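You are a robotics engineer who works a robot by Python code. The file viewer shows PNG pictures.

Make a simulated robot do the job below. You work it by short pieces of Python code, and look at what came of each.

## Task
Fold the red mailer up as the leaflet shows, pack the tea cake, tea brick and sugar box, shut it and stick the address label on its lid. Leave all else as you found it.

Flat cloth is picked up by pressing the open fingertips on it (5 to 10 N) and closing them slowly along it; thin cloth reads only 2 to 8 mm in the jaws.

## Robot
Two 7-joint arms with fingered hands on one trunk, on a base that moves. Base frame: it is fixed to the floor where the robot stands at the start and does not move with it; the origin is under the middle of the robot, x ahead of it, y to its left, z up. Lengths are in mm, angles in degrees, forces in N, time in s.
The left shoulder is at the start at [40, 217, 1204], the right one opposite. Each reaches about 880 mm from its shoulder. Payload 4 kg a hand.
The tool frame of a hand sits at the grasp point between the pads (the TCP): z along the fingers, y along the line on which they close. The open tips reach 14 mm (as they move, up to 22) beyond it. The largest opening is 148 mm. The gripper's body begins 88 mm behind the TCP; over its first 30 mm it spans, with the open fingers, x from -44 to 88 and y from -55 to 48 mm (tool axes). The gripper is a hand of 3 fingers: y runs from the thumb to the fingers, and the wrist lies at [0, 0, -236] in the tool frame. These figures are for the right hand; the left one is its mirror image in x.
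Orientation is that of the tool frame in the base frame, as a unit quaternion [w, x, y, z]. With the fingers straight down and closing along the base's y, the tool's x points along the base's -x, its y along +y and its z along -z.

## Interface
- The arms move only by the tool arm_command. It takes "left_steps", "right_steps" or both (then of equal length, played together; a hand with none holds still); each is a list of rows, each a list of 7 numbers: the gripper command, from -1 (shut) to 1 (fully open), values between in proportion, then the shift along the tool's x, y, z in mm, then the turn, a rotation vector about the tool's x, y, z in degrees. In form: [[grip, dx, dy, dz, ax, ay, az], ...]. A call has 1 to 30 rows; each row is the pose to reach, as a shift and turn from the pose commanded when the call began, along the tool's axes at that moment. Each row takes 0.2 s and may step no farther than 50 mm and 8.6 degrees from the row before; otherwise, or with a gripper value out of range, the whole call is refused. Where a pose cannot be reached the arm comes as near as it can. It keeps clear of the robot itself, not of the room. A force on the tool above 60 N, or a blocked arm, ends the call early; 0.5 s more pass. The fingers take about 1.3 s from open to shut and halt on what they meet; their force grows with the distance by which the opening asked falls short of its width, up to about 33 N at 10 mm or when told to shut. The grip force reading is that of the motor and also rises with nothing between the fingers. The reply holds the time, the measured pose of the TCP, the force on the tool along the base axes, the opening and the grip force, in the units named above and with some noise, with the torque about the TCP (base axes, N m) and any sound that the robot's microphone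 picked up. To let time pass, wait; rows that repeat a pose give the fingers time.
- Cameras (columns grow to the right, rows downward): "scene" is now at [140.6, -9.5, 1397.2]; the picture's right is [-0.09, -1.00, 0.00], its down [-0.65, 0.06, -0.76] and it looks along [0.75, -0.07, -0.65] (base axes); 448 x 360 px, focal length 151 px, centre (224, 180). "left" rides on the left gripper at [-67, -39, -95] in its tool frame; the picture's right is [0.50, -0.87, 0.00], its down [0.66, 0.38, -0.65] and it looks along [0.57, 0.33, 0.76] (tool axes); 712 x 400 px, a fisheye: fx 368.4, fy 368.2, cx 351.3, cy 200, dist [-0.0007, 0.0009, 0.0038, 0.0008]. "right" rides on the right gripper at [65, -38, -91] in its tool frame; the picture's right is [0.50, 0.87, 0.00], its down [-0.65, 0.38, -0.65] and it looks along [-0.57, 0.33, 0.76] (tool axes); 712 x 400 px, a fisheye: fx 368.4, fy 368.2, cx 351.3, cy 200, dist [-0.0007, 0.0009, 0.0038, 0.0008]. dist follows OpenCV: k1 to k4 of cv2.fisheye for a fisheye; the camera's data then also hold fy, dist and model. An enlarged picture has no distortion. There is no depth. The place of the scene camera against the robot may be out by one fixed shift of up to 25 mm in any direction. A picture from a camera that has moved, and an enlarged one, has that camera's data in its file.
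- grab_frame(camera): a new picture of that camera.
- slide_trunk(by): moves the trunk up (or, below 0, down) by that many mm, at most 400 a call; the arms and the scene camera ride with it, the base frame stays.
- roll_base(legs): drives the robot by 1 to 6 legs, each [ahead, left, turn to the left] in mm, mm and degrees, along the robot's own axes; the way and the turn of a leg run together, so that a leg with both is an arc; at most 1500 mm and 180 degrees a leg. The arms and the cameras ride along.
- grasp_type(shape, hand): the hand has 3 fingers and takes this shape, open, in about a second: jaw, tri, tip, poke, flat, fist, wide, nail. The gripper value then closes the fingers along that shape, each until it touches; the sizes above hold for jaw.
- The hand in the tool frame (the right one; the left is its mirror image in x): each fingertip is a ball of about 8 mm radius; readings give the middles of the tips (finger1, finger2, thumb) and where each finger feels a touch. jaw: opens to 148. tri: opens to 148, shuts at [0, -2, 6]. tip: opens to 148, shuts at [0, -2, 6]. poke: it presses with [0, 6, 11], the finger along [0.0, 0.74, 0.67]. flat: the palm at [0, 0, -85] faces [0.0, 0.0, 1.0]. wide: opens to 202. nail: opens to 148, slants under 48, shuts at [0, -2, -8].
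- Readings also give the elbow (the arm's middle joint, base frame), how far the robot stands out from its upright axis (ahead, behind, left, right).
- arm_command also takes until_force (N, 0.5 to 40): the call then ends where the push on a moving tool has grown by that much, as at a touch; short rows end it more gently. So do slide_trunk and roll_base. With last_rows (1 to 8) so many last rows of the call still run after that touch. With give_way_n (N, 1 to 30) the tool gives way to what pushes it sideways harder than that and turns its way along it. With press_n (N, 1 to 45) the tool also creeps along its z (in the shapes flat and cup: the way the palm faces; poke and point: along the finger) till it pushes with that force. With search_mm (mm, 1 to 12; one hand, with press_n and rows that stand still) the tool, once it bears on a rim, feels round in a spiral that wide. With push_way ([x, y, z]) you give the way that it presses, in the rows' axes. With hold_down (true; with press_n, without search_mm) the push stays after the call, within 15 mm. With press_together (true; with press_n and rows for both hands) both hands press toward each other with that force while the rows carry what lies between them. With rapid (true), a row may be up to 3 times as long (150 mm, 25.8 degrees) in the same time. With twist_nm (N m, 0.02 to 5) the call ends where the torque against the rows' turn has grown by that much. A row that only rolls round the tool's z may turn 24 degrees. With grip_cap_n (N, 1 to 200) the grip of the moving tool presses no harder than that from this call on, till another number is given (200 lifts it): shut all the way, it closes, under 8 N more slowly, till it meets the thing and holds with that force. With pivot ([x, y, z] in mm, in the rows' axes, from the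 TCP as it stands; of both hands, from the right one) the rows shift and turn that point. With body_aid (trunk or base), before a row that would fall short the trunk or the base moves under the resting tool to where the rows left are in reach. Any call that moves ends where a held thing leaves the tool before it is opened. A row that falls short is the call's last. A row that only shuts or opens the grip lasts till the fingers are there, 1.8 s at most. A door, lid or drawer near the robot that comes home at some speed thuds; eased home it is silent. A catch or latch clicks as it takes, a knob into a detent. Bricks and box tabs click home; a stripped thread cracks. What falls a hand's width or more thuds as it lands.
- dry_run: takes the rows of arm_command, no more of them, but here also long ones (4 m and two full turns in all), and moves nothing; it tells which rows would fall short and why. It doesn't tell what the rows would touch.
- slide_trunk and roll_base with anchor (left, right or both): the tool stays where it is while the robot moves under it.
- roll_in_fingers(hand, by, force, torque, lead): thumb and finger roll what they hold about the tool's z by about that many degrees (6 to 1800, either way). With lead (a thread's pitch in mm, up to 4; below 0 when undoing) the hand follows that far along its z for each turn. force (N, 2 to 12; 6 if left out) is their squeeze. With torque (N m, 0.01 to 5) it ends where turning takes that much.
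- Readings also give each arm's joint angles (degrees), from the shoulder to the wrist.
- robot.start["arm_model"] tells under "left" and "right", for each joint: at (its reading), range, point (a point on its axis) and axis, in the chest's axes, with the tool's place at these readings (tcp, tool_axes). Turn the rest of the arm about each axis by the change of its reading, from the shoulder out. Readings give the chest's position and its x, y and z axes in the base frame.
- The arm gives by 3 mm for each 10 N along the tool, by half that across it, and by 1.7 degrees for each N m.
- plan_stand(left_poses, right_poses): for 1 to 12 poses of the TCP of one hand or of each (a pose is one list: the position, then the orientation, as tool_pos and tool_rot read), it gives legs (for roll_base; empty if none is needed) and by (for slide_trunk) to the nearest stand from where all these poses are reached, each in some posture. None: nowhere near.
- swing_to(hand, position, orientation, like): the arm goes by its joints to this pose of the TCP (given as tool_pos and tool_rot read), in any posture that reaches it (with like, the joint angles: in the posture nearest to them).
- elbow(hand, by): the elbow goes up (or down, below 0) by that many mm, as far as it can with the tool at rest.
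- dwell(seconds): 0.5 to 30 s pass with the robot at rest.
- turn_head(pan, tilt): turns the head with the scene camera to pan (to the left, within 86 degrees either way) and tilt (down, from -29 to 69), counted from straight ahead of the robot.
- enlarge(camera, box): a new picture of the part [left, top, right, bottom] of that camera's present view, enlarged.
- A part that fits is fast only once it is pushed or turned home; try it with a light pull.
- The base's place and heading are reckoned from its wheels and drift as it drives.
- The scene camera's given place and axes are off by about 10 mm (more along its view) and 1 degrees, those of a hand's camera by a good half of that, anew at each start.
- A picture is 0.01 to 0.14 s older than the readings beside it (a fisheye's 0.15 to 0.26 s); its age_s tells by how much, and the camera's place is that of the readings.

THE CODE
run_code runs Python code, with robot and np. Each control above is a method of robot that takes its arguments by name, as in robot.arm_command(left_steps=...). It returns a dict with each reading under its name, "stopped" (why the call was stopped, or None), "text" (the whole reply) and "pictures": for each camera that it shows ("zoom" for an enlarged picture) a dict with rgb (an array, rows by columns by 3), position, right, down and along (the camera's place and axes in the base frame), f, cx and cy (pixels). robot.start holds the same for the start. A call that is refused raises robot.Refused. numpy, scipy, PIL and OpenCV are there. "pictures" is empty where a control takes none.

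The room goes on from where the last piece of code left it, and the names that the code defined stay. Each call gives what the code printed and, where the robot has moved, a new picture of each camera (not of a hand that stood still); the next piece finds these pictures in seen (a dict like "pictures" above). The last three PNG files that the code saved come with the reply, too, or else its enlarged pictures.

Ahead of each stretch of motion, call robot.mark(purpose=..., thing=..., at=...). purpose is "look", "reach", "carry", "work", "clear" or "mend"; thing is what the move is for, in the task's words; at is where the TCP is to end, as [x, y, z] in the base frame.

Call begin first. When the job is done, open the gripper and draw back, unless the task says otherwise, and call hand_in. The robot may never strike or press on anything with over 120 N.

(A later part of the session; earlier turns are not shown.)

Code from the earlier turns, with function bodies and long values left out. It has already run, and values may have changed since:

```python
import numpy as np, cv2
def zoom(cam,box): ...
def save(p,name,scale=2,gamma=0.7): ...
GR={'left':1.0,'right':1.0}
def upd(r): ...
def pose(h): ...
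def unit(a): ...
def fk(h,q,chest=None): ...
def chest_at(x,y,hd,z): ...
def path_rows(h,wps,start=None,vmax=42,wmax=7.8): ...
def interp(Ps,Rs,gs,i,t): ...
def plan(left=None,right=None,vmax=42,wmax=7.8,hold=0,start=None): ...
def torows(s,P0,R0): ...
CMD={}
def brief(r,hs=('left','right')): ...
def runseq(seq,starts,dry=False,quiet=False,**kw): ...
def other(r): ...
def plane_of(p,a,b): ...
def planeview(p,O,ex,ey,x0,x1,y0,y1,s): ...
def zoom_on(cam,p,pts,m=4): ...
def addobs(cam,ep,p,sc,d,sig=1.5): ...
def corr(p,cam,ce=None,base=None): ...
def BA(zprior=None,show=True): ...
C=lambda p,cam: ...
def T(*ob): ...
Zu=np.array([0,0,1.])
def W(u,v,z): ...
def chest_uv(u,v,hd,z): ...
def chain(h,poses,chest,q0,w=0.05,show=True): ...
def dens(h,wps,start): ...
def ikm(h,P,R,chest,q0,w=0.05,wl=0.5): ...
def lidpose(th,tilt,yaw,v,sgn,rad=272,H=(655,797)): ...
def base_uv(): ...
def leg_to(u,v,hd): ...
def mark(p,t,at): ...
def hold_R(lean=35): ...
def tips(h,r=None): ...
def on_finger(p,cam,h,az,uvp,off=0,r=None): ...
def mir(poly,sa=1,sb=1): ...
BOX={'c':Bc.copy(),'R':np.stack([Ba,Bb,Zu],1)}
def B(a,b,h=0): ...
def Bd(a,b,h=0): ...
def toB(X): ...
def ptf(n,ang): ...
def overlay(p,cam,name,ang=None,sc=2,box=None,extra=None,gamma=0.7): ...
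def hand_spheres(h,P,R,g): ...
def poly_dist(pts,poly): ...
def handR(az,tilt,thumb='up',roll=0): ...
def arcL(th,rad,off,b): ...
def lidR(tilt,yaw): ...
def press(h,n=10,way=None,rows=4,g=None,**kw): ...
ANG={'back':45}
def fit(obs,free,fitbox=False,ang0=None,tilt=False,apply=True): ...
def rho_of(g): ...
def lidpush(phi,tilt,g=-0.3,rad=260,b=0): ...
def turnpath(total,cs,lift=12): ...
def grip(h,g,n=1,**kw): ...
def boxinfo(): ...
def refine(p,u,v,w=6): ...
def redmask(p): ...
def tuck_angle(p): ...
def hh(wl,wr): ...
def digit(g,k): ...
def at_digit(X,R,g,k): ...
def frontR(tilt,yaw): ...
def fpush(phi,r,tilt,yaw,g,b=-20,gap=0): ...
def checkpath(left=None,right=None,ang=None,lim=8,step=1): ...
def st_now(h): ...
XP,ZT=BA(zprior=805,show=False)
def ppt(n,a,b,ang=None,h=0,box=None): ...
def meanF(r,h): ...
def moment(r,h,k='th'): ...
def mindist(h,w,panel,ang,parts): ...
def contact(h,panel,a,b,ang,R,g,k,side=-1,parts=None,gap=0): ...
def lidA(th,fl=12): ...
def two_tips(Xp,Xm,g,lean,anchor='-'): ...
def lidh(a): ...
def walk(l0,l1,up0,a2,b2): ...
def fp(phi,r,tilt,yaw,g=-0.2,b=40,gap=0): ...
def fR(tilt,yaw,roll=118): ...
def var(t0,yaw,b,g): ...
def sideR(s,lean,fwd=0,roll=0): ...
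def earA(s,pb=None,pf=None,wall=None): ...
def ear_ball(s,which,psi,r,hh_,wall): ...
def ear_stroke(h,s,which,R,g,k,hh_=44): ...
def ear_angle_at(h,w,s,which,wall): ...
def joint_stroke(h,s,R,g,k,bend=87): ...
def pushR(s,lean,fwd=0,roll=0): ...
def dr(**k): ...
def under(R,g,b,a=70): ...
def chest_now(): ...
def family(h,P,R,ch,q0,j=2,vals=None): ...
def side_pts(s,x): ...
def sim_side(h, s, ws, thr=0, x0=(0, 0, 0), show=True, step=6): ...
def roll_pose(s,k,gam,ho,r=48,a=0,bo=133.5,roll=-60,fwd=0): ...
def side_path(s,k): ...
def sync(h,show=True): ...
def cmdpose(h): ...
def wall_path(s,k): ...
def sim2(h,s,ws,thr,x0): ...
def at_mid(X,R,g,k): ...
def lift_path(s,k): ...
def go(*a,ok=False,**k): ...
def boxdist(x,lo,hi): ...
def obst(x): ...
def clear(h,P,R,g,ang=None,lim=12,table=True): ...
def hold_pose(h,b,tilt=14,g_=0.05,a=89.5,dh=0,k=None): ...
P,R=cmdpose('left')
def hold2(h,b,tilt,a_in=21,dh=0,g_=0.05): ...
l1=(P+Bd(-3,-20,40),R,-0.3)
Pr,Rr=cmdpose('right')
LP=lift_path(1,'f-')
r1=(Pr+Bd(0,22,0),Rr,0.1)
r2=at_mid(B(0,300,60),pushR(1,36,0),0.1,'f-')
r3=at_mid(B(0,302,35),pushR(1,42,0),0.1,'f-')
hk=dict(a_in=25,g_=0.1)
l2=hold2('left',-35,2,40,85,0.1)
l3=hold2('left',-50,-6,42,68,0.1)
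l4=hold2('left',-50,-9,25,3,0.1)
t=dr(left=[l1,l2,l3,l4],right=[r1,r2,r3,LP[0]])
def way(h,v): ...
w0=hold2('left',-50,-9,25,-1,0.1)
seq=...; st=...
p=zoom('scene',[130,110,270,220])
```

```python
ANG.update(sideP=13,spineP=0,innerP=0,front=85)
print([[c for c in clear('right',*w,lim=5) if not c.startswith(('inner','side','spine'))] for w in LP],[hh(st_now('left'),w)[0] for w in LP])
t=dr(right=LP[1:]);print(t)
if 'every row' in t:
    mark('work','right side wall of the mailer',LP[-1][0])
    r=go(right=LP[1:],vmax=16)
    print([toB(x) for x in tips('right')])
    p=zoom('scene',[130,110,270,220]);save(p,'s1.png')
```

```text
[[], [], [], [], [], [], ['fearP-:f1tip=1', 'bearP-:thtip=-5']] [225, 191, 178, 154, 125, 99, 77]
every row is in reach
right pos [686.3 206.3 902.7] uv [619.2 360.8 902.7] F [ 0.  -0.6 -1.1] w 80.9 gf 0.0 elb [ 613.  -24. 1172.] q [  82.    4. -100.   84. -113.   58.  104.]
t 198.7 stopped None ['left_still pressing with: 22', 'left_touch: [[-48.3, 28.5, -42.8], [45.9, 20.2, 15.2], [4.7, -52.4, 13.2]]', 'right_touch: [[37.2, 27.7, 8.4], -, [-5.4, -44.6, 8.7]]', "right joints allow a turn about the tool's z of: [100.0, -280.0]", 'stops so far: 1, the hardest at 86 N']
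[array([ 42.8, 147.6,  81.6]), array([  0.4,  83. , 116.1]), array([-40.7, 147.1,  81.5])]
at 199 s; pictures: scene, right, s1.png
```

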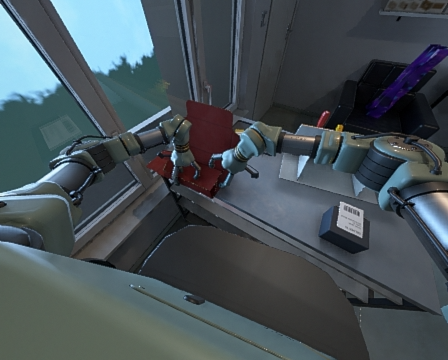

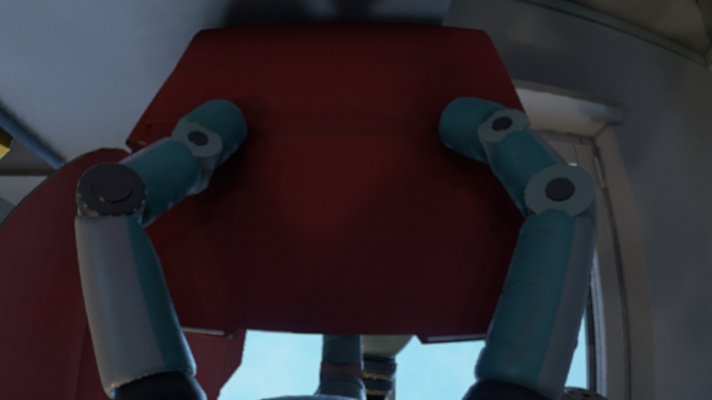

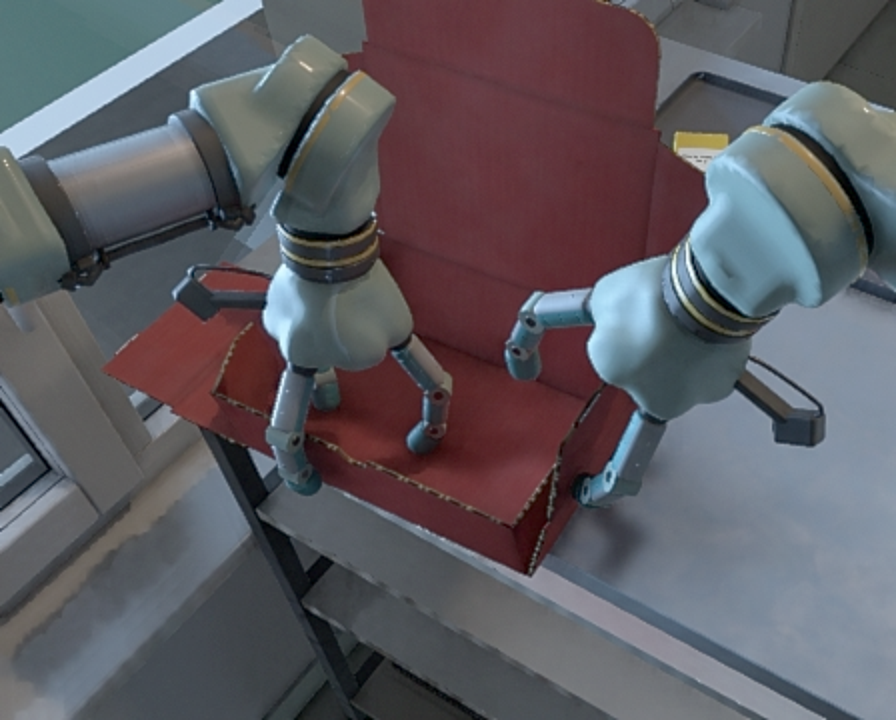

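```python
pr=seen['right'];pw=zoom('scene',[150,90,270,200]);save(pw,'s2.png')
obs=[(p,'scene',2,[('front',152.3,-121,215,396),('front',152.3,121,514,527),('base',78,122.5,530,574),('innerM',73,-278,104,371),('lid',-310,113,659,131),('lid',-310,-113,365,43),('sideP',79,198.5,558,463),('innerP',73,278,581,418)]),
     (pr,'right',1,[('sideP',-79,198.5,126,143),('sideP',-79,122.5,197,30),('sideP',79,122.5,487,31),('back',-155,121,122,149)])]
ang,box=fit(obs,['front','back','lid','sideP','innerP'],fitbox=True,ang0=dict(ANG,sideP=78,spineP=8,innerP=8,back=68,fearP=85,bearP=85))
boxinfo();overlay(p,'scene','s1o.png');overlay(pr,'right','r1o.png')
```

```text
{'front': 79.5, 'back': 73.0, 'lid': 9.7, 'sideP': 77.1, 'innerP': -8.2} box [ 4.  -0.8  0.2] res [ -2.1  -1.3   1.3   0.6   3.5  -1.8  -0.1  -0.3   0.2  -1.4  -5.9  -3.2  -3.9  37.6  -1.3  18.5   5.6 -10.4  -2.6  -1.5  -5.5  -3.5  -0.2  -3.5]
box centre [613.5 489.2 804.2] yaw(a from -u) 5.0 up [0.0, 0.0, 1.0]
at 199 s; pictures: s2.png, s1o.png, r1o.png
```

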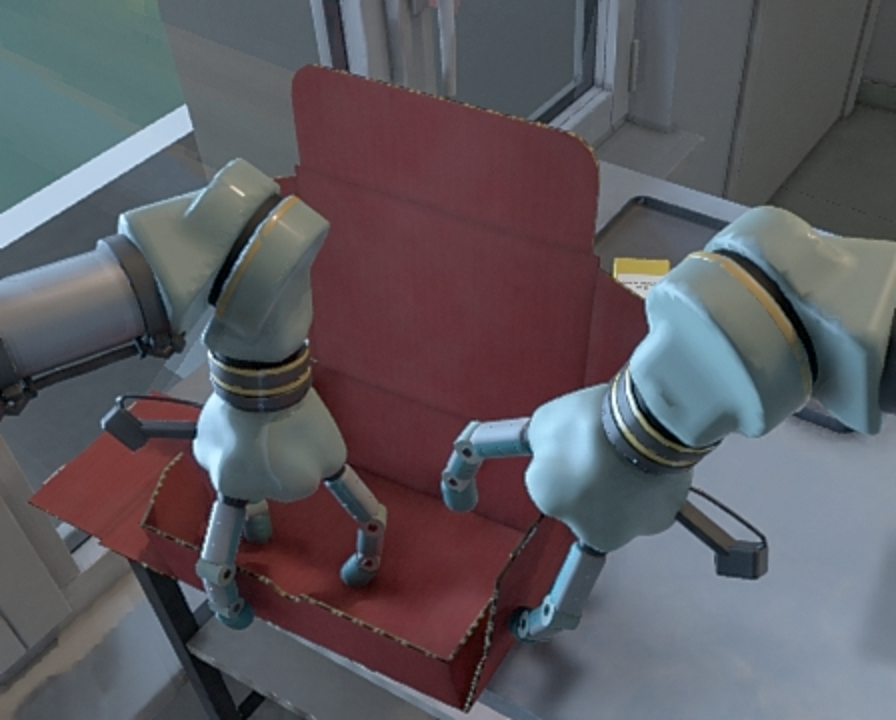

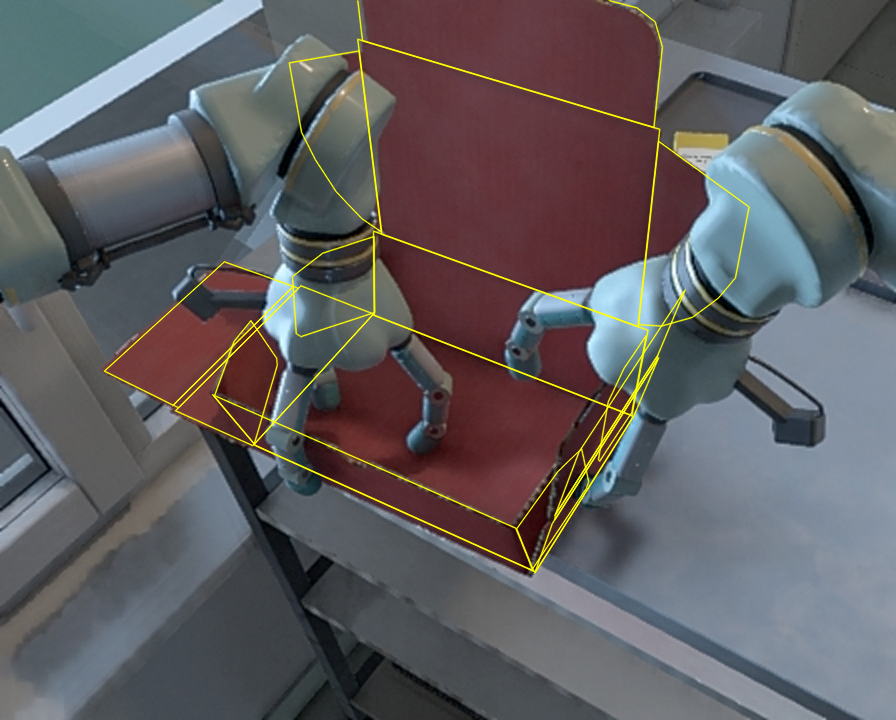

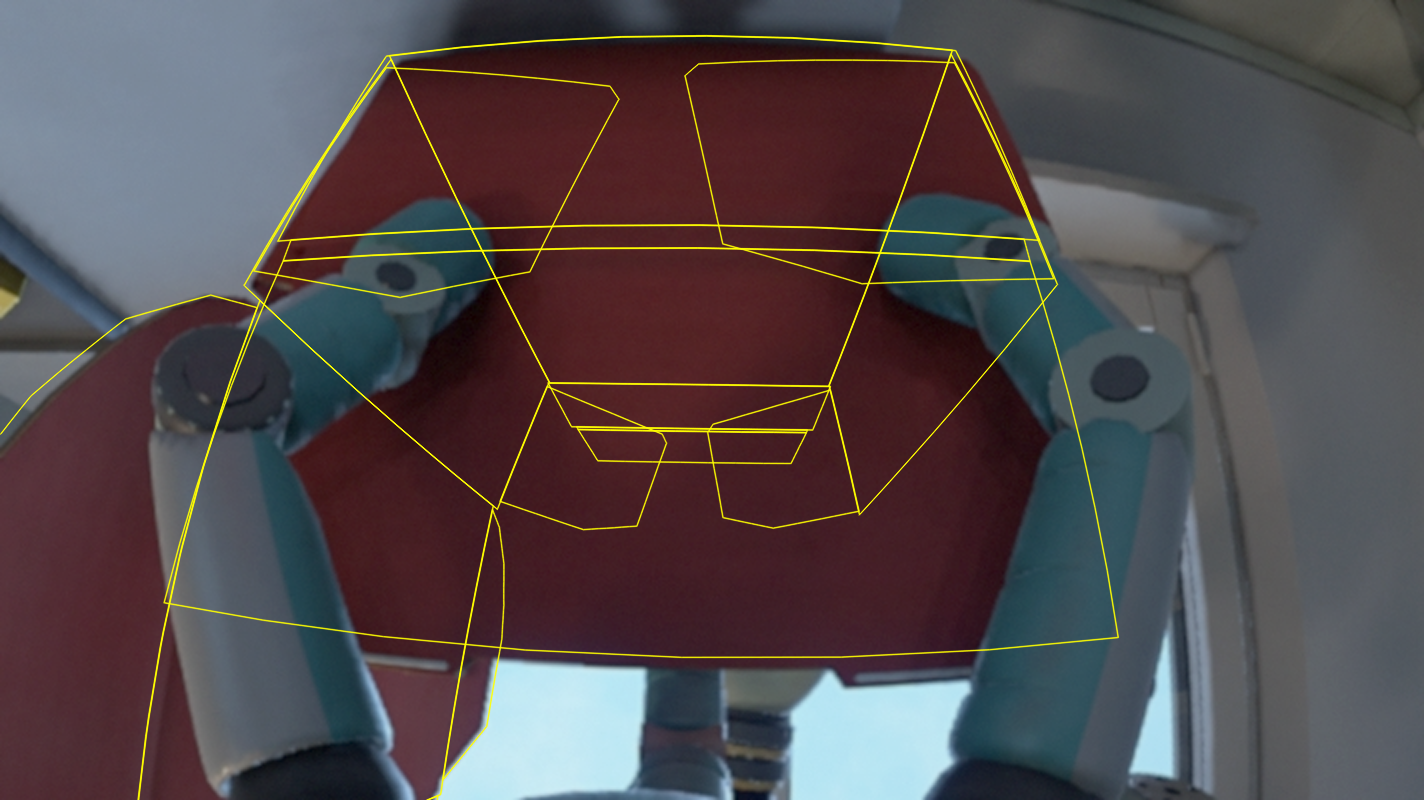

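```python
BOX['c']=W(610,489,ZT);ANG.update(front=84,back=71,lid=12,sideP=33,spineP=2,innerP=2,fearP=73,bearP=73);boxinfo()
def f_(a,b,h_,l,g_,s=1,k='f-'):return at_digit(B(a,s*b,h_),pushR(s,l,0),g_,k)
out=[f_(0,135,132,28,0.05),f_(0,215,128,30,-0.05),f_(0,268,108,33,-0.1),f_(0,278,78,36,-0.1),f_(0,266,54,36,-0.1)]
print([clear('right',*w,lim=8) for w in out[1:]])
t=dr(right=out);print(t)
if 'every row' in t:
    mark('reach','right inner flap of the mailer',out[-1][0])
    r=go(right=out[:4],vmax=32)
    p=zoom('scene',[130,110,270,220]);save(p,'s1.png');overlay(p,'scene','s1o.png')
```

```text
box centre [610.  489.  804.2] yaw(a from -u) 5.0 up [0.0, 0.0, 1.0]
[[], [], [], []]
every row is in reach
right pos [658.9  21.6 863.2] uv [635.7 174.8 863.2] F [ 0.4 -0.1  0.2] w 66.2 gf 0.1 elb [ 599. -227. 1141.] q [  75.   36. -101.  105. -111.   45.   95.]
t 202.0 stopped None ['left_still pressing with: 22', 'left_touch: [-, [47.3, 20.8, 14.0], [4.6, -53.2, 13.5]]', "right joints allow a turn about the tool's z of: [130.0, -280.0]", 'stops so far: 1, the hardest at 86 N']
at 202 s; pictures: scene, right, s1.png, s1o.png
```

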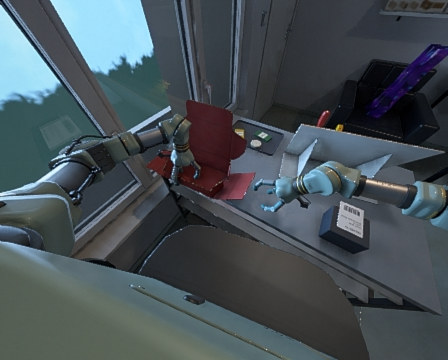

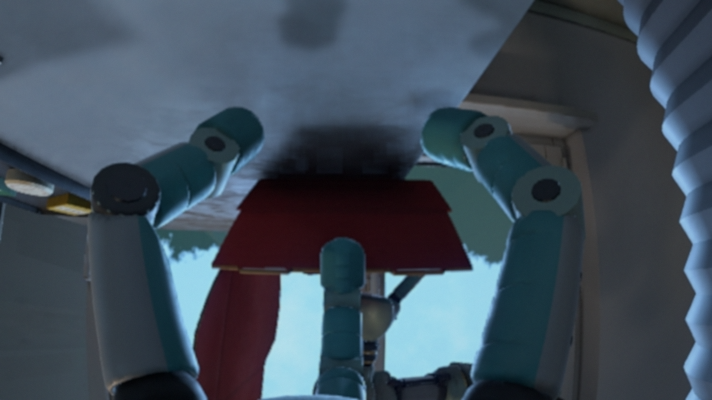

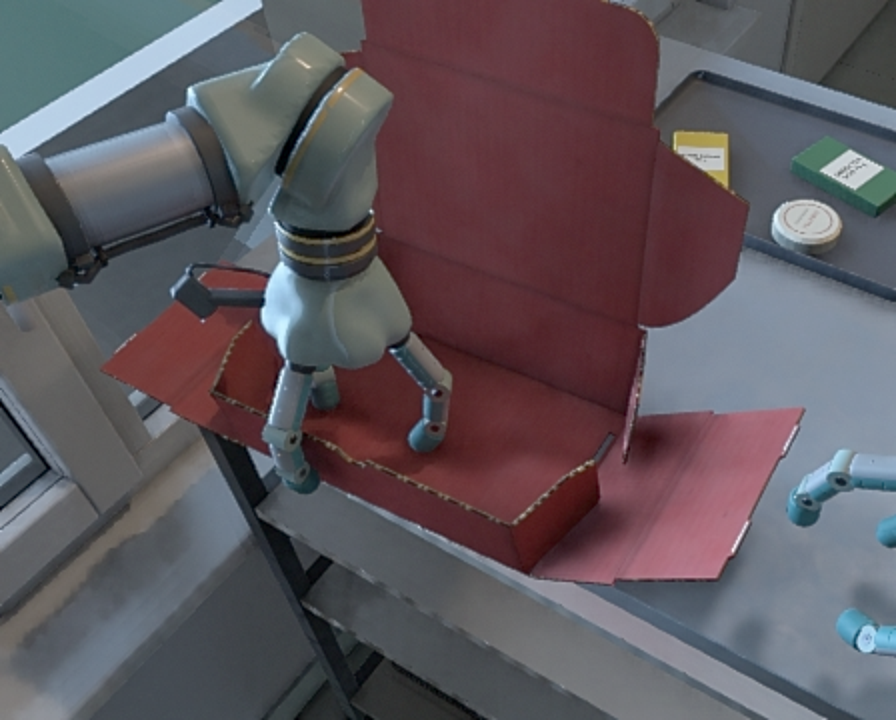

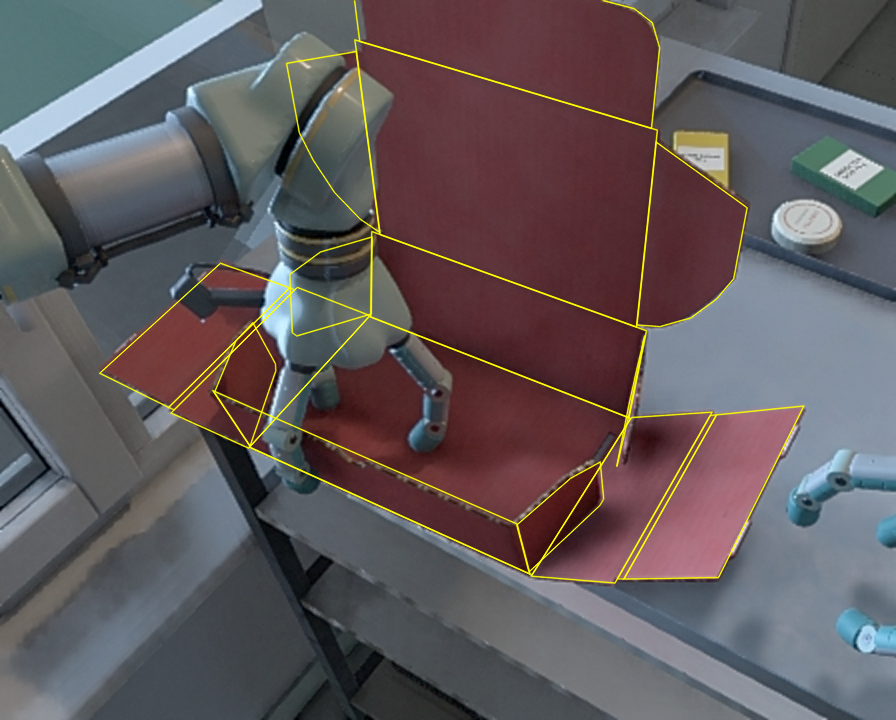

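```python
WP=[f_(0,264,56,36,-0.1),f_(0,250,57,36,-0.1),f_(0,235,72,35,-0.1),f_(0,214,80,33,-0.1),f_(0,188,74,31,-0.1),f_(0,160,67,29,-0.1),f_(0,136,66,28,-0.1),f_(0,124,96,29,0),f_(0,100,106,29,0.05),f_(0,80,99,29,0.1)]
RP=[roll_pose(1,'f-',gm,ho) for gm,ho in ((0,52),(15,47),(30,42),(45,37),(60,33),(75,30),(88,28))]
print([hh(st_now('left'),w)[0] for w in WP+RP])
t=dr(right=WP+RP);print(t)
if 'every row' in t:
    mark('work','right inner flap of the mailer',RP[1][0])
    r=go(right=WP+RP[:2],vmax=16)
    print([toB(x) for x in tips('right')])
    p=zoom('scene',[130,110,270,220]);save(p,'s1.png')
```

```text
[244, 230, 215, 195, 168, 140, 116, 109, 91, 70, 54, 49, 49, 50, 52, 54, 57]
every row is in reach
right pos [689.7 222.7 870.6] uv [618.7 377.6 870.6] F [ 0.4 -0.9  4.9] w 79.1 gf 0.1 elb [ 601.   15. 1166.] q [  80.   -2. -104.   74. -110.   60.   99.]
t 206.8 stopped None ['left_still pressing with: 22', 'left_touch: [[-48.3, 28.1, -44.1], [46.8, 22.4, 15.2], [5.5, -51.7, 13.7]]', 'right_touch: [-, [-44.1, 28.2, 14.9], -]', "right joints allow a turn about the tool's z of: [100.0, -270.0]", 'stops so far: 1, the hardest at 86 N']
[array([ 40.6, 130.9,  50.9]), array([ 0.5, 63. , 81.1]), array([-39.9, 130.4,  51.3])]
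at 207 s; pictures: scene, right, s1.png
```

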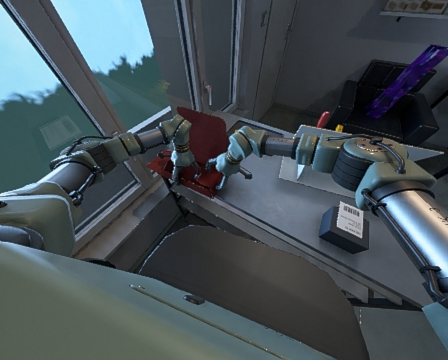

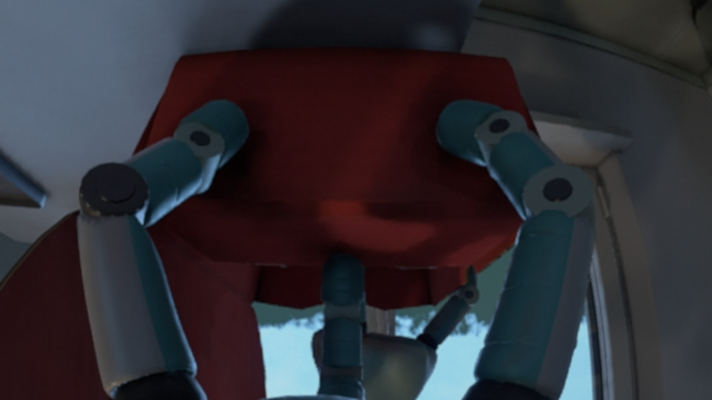

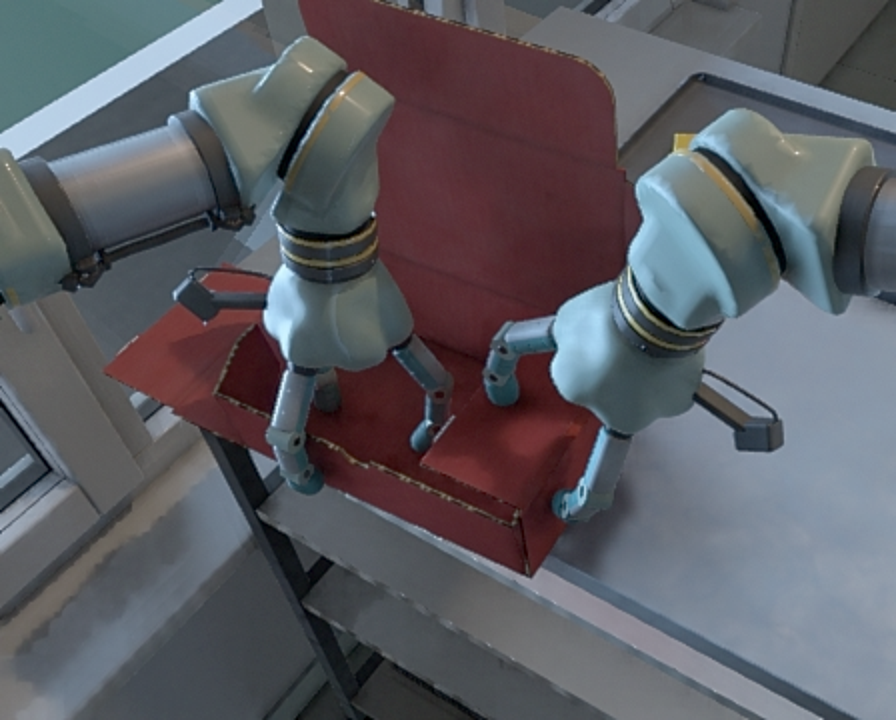

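```python
pr=seen['right']
obs=[(p,'scene',2,[('front',152.3,-121,218,393),('base',78,122.5,531,575),('innerM',73,-278,104,371),('lid',-310,113,622,168),('sideP',79,198.5,520,510),('innerP',73,278,421,464)]),
     (pr,'right',1,[('sideP',-79,122.5,182,56),('sideP',79,122.5,506,59)])]
ang,box=fit(obs,['front','back','sideP','innerP'],fitbox=False,ang0=dict(ANG,sideP=90,spineP=55,innerP=45,back=85,fearP=90,bearP=90))
overlay(p,'scene','s1o.png');overlay(pr,'right','r1o.png')
print(clear('left',*st_now('left'),lim=15),clear('right',*st_now('right'),lim=10))
```

```text
{'front': 85.1, 'back': 82.7, 'sideP': 93.0, 'innerP': 35.8} box [] res [-1.7 -1.3  1.1  1.1 -2.5  3.4  1.6  1.2 -0.2  2.9 -0.5  0.2 -2.3  0.4  1.1 -0.4]
['base+:f1tip=-1', 'base+:f2tip=15', 'base+:thtip=-1', 'front-:f21=-6', 'tuck+:wrist=3', 'TABLE:thtip=1'] ['fearP-:f1tip=3', 'bearP-:thtip=3', 'sideP-:f1tip=3', 'sideP-:thtip=3', 'innerP-:f22=-9']
at 207 s; pictures: s1o.png, r1o.png
```

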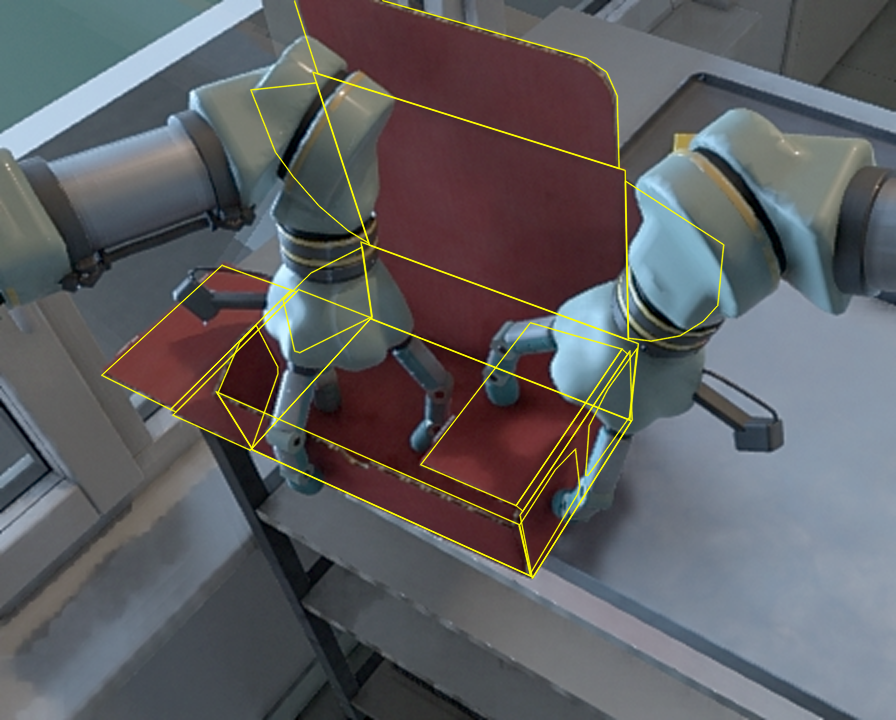

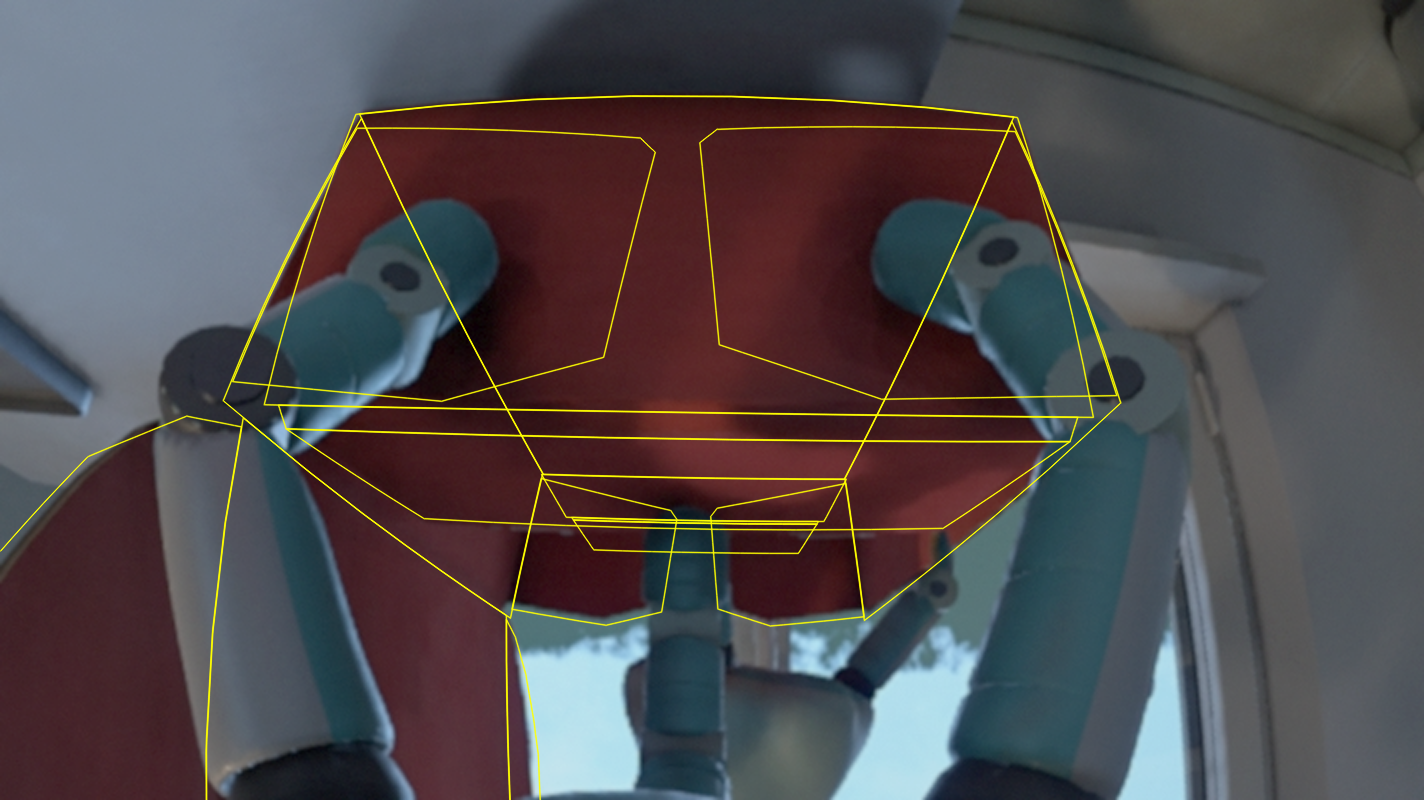

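```python
mark('work','right inner flap of the mailer',RP[-1][0])
r=go(right=RP[2:5],vmax=8,wmax=4,hold=1)
print([toB(x) for x in tips('right')],BOX['R'].T@np.array(r['right_wrist_force']))
p=zoom('scene',[150,125,240,195]);save(p,'s1.png')
```

```text
right pos [692.5 217.7 870.7] uv [622.5 373.3 870.7] F [-4.  -8.3 45.3] w 51.4 gf 5.5 elb [ 584.   62. 1182.] q [  84.  -10. -108.   63. -107.   71.   93.]
t 208.8 stopped None ['left_still pressing with: 22', 'left_touch: [-, [46.0, 20.4, 15.2], [4.7, -53.6, 13.5]]', 'right_touch: [[10.3, 3.4, 7.9], [-45.0, 26.1, 12.1], [-5.1, -21.4, 8.1]]', "right joints allow a turn about the tool's z of: [100.0, -260.0]", 'stops so far: 1, the hardest at 86 N']
[array([  6.5, 128.2,  63.5]), array([ 0.3, 65.7, 74.6]), array([-23. , 127.7,  62.6])] [ 2.7  8.8 45.3]
at 209 s; pictures: scene, right, s1.png
```

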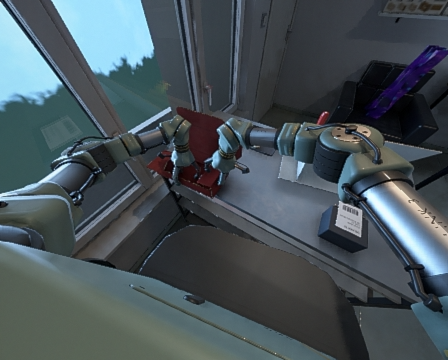

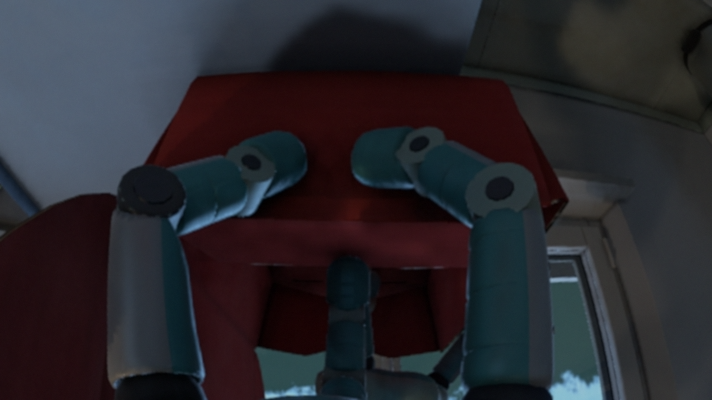

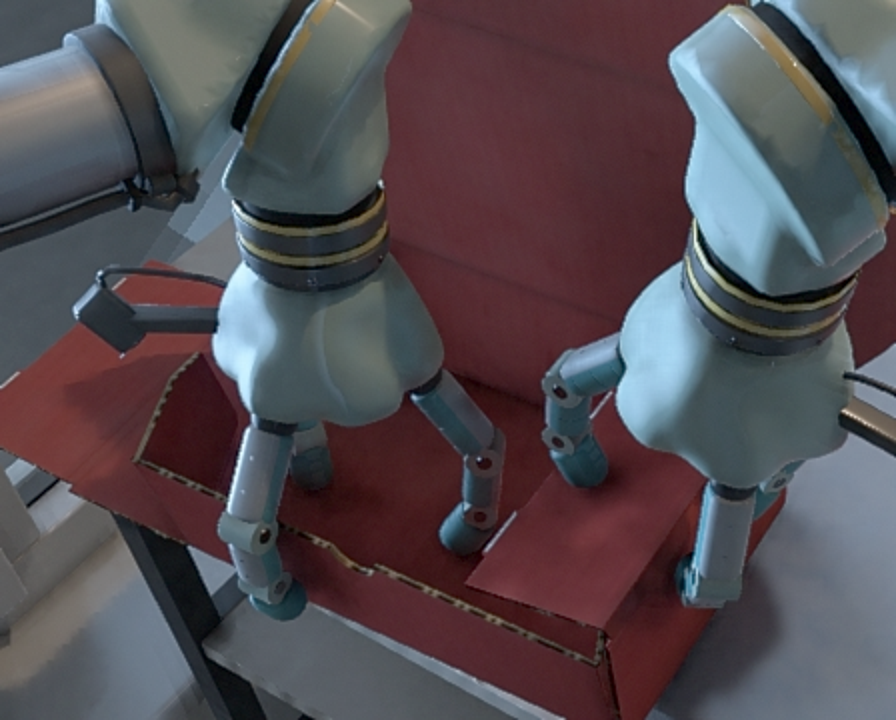

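```python
pl=robot.grab_frame(camera='left')['pictures']['left'];save(pl,'l1.png',2,0.55)
pz=zoom('left',[180,250,480,400]);save(pz,'l2.png',1.5,0.5)
pz2=zoom('right',[200,180,520,390]);save(pz2,'r2.png',1.5,0.5)
```

```text
at 209 s; pictures: l1.png, l2.png, r2.png
```

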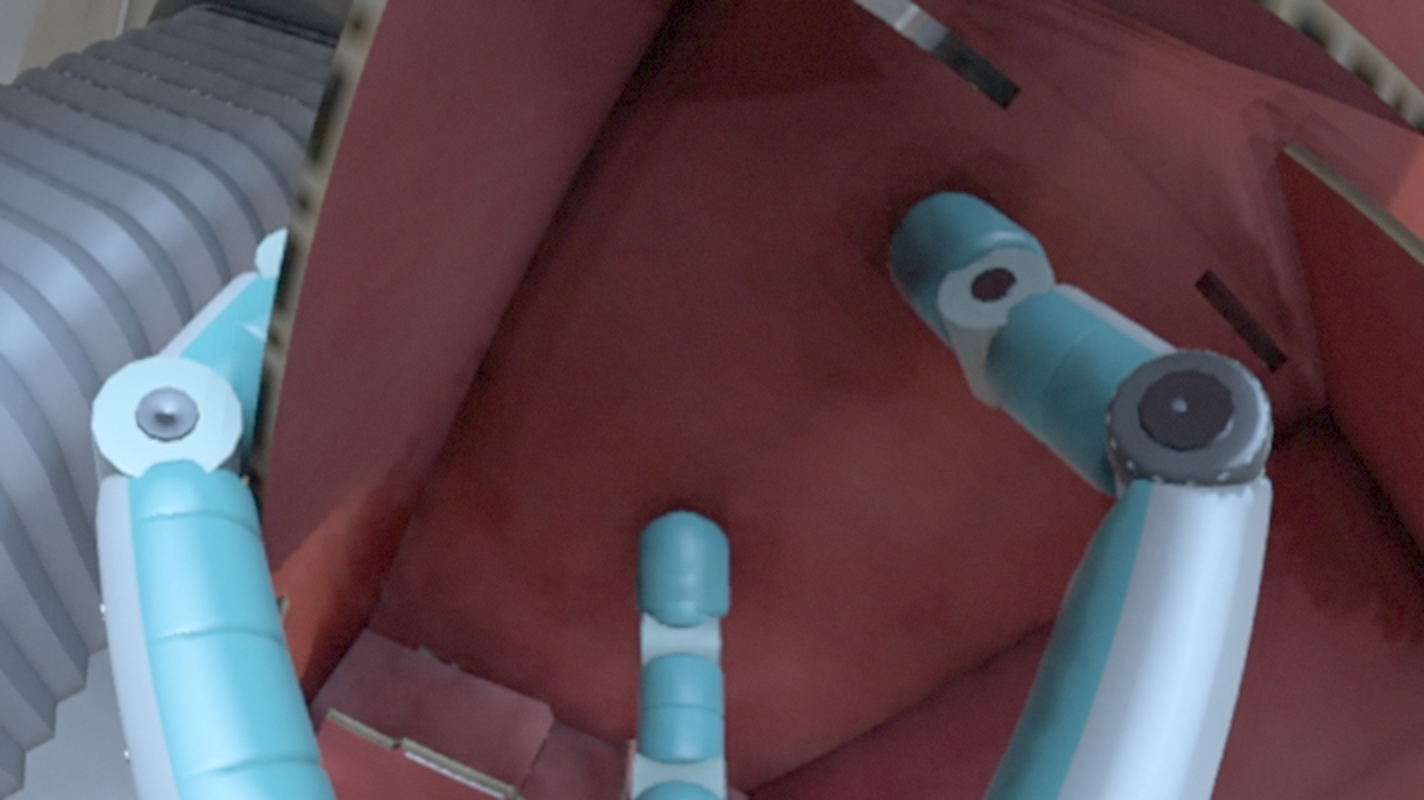

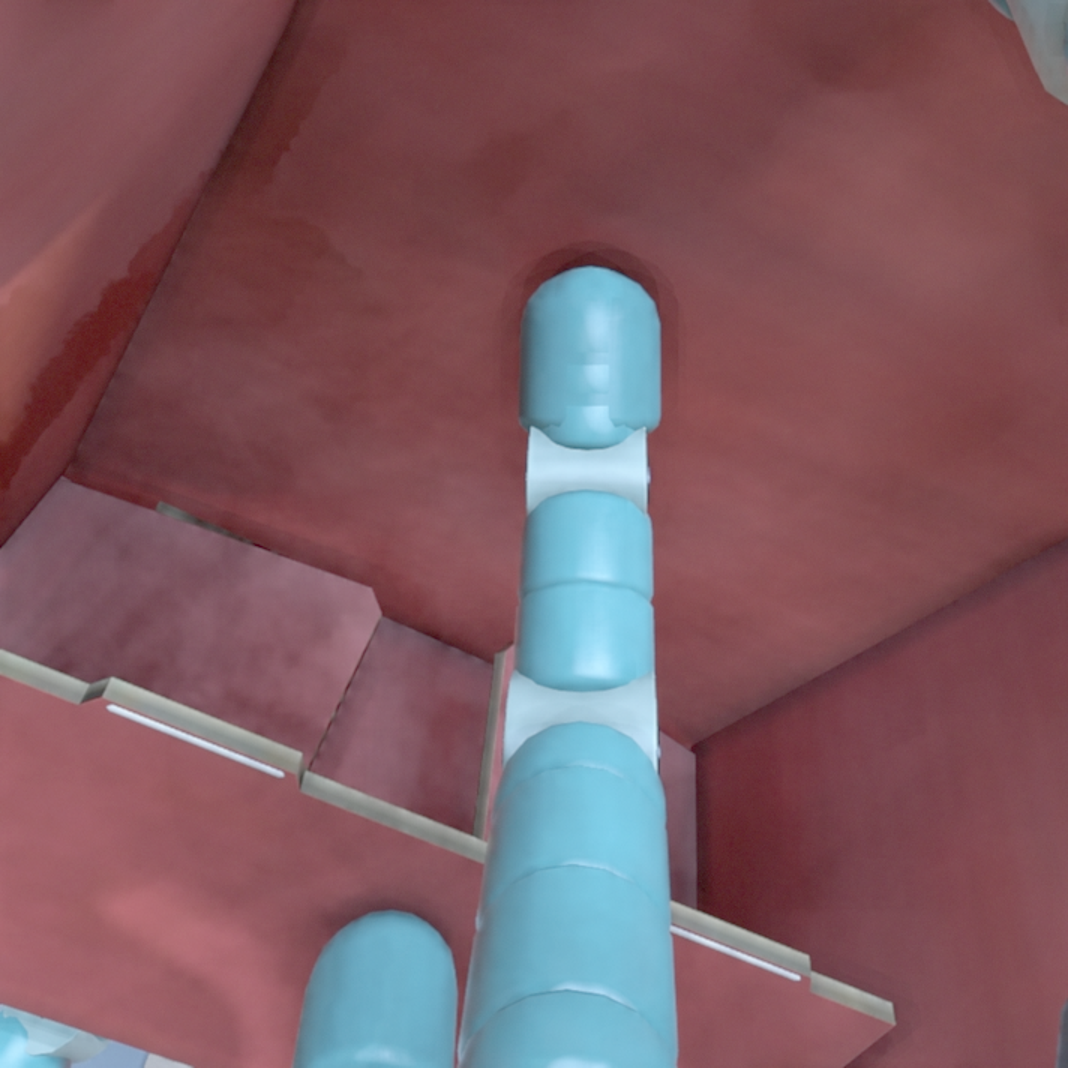

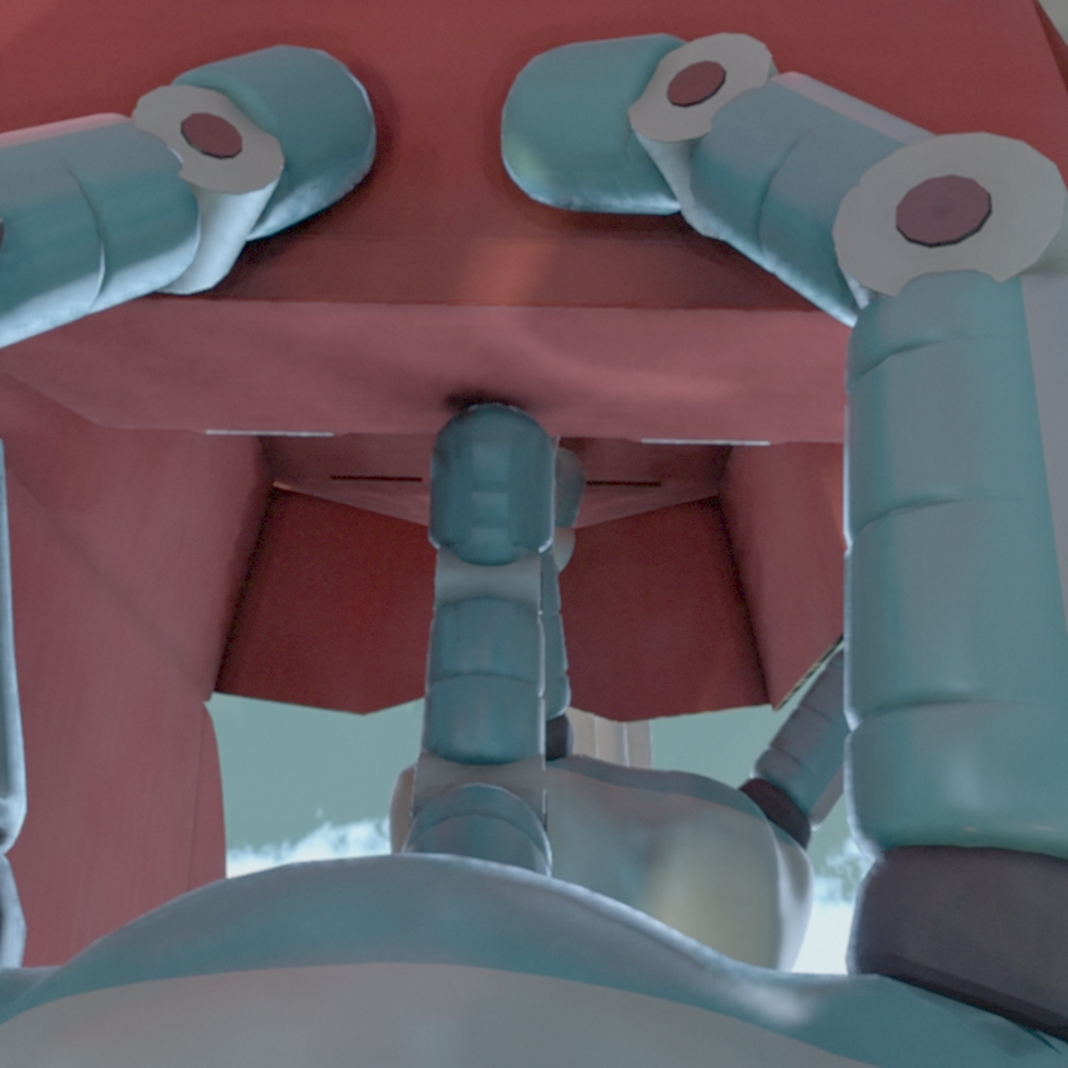

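```python
obs=[(pz,'left',1.5,[('fearP',81,191,372,588),('fearP',85,195,382,617),('bearP',-85,195,497,655),('base',78,120.5,65,478),('base',-78,120.5,695,748),('innerP',-73,278,895,1015)]),
     (p,'scene',2,[('front',152.3,-121,135,461),('front',152.3,121,596,665),('innerP',73,278,467,585),('sideP',79,198.5,606,637)]),
     (pz2,'right',1.5,[('back',-155,-121,212,697),('front',152.3,-121,770,707)])]
ang,box=fit(obs,['front','back','sideP','spineP','innerP','fearP','bearP'],fitbox=True,ang0=dict(ANG,bearP=115,innerP=50))
boxinfo();overlay(pz,'left','l1o.png',sc=1.5,gamma=0.5)
```

```text
{'front': 81.2, 'back': 85.5, 'sideP': 92.8, 'spineP': 21.3, 'innerP': 82.6, 'fearP': 119.5, 'bearP': 115.4} box [ 2.6  2.4 -0. ] res [-0.5  0.5 -0.5 -0.4 -0.1 -0.2 -0.2  1.4 -0.3  2.6  0.9  0.3 -2.4 -1.   0.7 -0.4  0.3  0.9 -0.3  1.1 -0.4  3.4 -0.1  1. ]
box centre [611.9 491.9 804.2] yaw(a from -u) 4.9 up [0.0, 0.0, 1.0]
at 209 s; pictures: l1o.png
```

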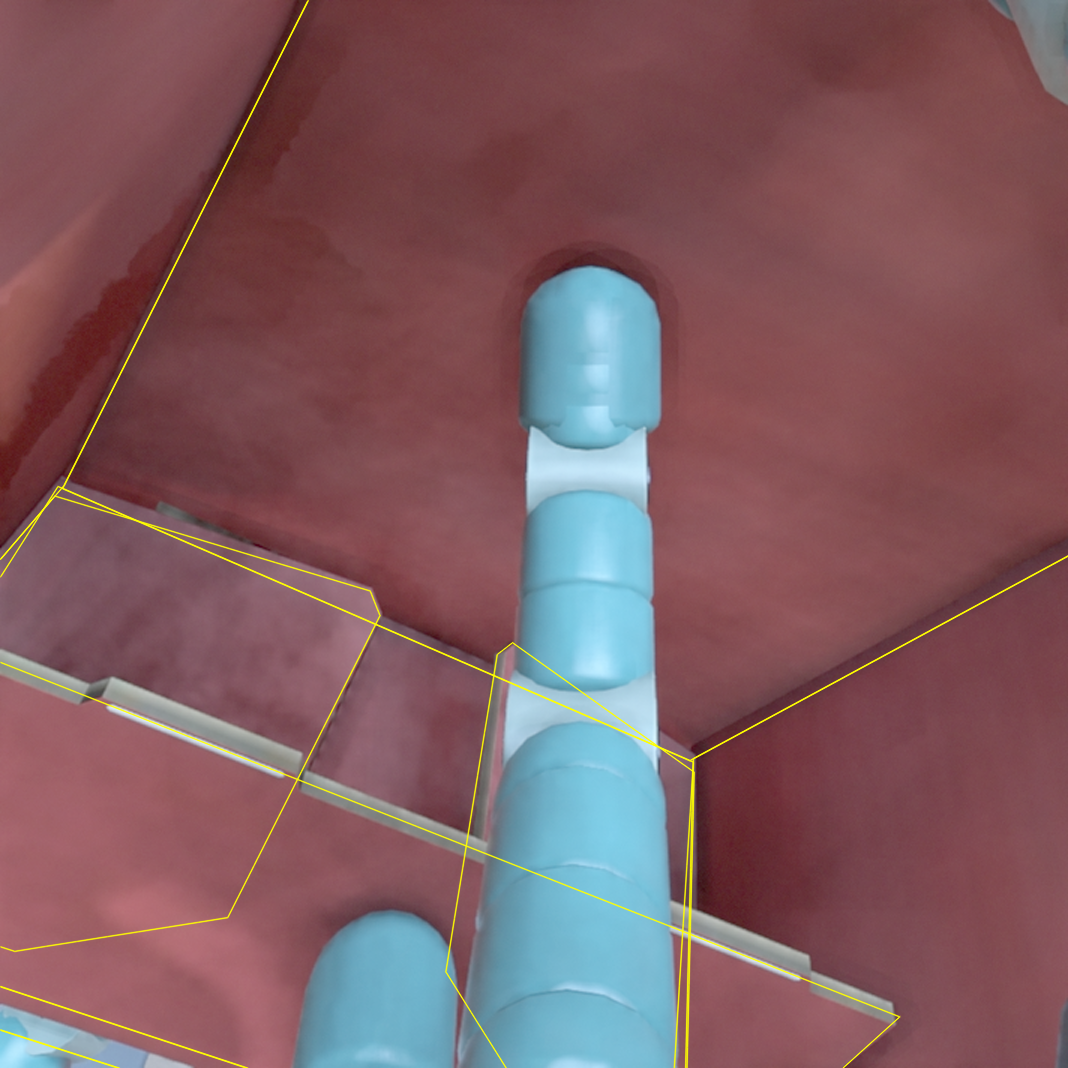

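```python
BOX['c']=W(611,490.7,ZT)
def two_pose(s,k,pb,ph,bo,ho,a=0,roll=-60,fwd=0):
    rho=np.hypot(bo-pb,ph-ho)/1.5;lean=np.degrees(np.arctan2(ph-ho,bo-pb))
    return at_digit(B(a,s*pb,ph),sideR(s,lean,fwd,roll*s),(rho-8)/37-1,k)
def arc(gam,r,hb=121,hh_=79):
    c,sn=np.cos(np.radians(gam)),np.sin(np.radians(gam));return hb-r*c-10.4*sn,hh_-r*sn+10.4*c
sync('right');print(toB(cmdpose('right')[0]),toB(pose('right')[0]))
CMD['right']=RP[4][:2]
def cmdpose(h):
    P,R=pose(h)
    if h in CMD and np.linalg.norm(CMD[h][0]-P)<45:return CMD[h]
    return P,R
e1=two_pose(1,'f-',68,80,134,58);e2=two_pose(1,'f-',70,101,137,64);e3=two_pose(1,'f-',80,100,135.5,60)
print([round(w[2],2) for w in (e1,e2,e3)],dr(right=[e1,e2,e3]))
d=robot.dry_run(right_steps=[[GR['right'],0,0,0,0,0,0]]);print(d['text'],np.array(tips('right')).round(),RP[4][0]-pose('right')[0])
```

```text
sync right [ -5.   -0.9 -26.8]
[ -1.4 117.9  66.5] [ -1.4 117.9  66.5]
[np.float64(0.04), np.float64(0.16), np.float64(0.02)] every row is in reach
every row is in reach
right fingertips at the last pose, as now bent (base frame): [[669.0, 207.0, 841.0], [696.0, 267.0, 851.0], [710.0, 202.0, 841.0]] [[682. 207. 868.]
 [697. 268. 879.]
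 [711. 203. 867.]] [ -2.7  -1.1 -25.3]
at 209 s; pictures: scene
```

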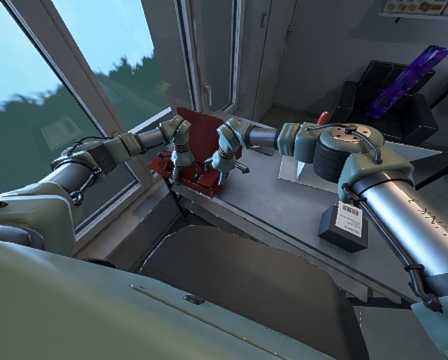

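```python
mark('mend','right inner flap of the mailer',e3[0])
r=go(right=[e1,e2,e3],vmax=14,wmax=5,hold=1)
print([toB(x) for x in tips('right')],BOX['R'].T@np.array(r['right_wrist_force']))
pz=zoom('left',[180,250,480,400]);save(pz,'l2.png',1,0.5)
p=zoom('scene',[150,125,240,195]);save(p,'s1.png')
```

```text
right pos [691.  215.1 885.9] uv [621.7 370.5 885.9] F [-1.1 -1.4  0.5] w 81.4 gf 0.0 elb [ 609.  -40. 1139.] q [  76.    7.  -98.   83. -114.   50.  103.]
t 211.8 stopped stopped in row 9 (right hand): the held thing left the tool; the commanded pose is now the measured one ['left_still pressing with: 22', 'left_touch: [[-48.0, 27.7, -44.1], [45.6, 20.3, 15.2], [5.1, -52.7, 14.4]]', 'right_touch: [-, [-42.8, 24.9, 15.6], [-4.5, -43.2, 9.1]]', "right joints allow a turn about the tool's z of: [110.0, -280.0]", 'stops so far: 1, the hardest at 86 N', 'stopped in row 9 (right hand): the held thing left the tool; the commanded pose is now the measured one']
Traceback (most recent call last):
  File "code127", line 2, in <module>
    r=go(right=[e1,e2,e3],vmax=14,wmax=5,hold=1)
  File "code112", line 4, in go
    if not k.get('dry') and r['stopped'] and not ok and 'until_force' not in k: raise RuntimeError('STOPPED: '+str(r['stopped']))
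                                                                                ^^^^^^^^^^^^^^^^^^^^^^^^^^^^^^^^^^^^^^^^^^^^^^^^^
RuntimeError: STOPPED: stopped in row 9 (right hand): the held thing left the tool; the commanded pose is now the measured one
at 212 s; pictures: scene, right
```

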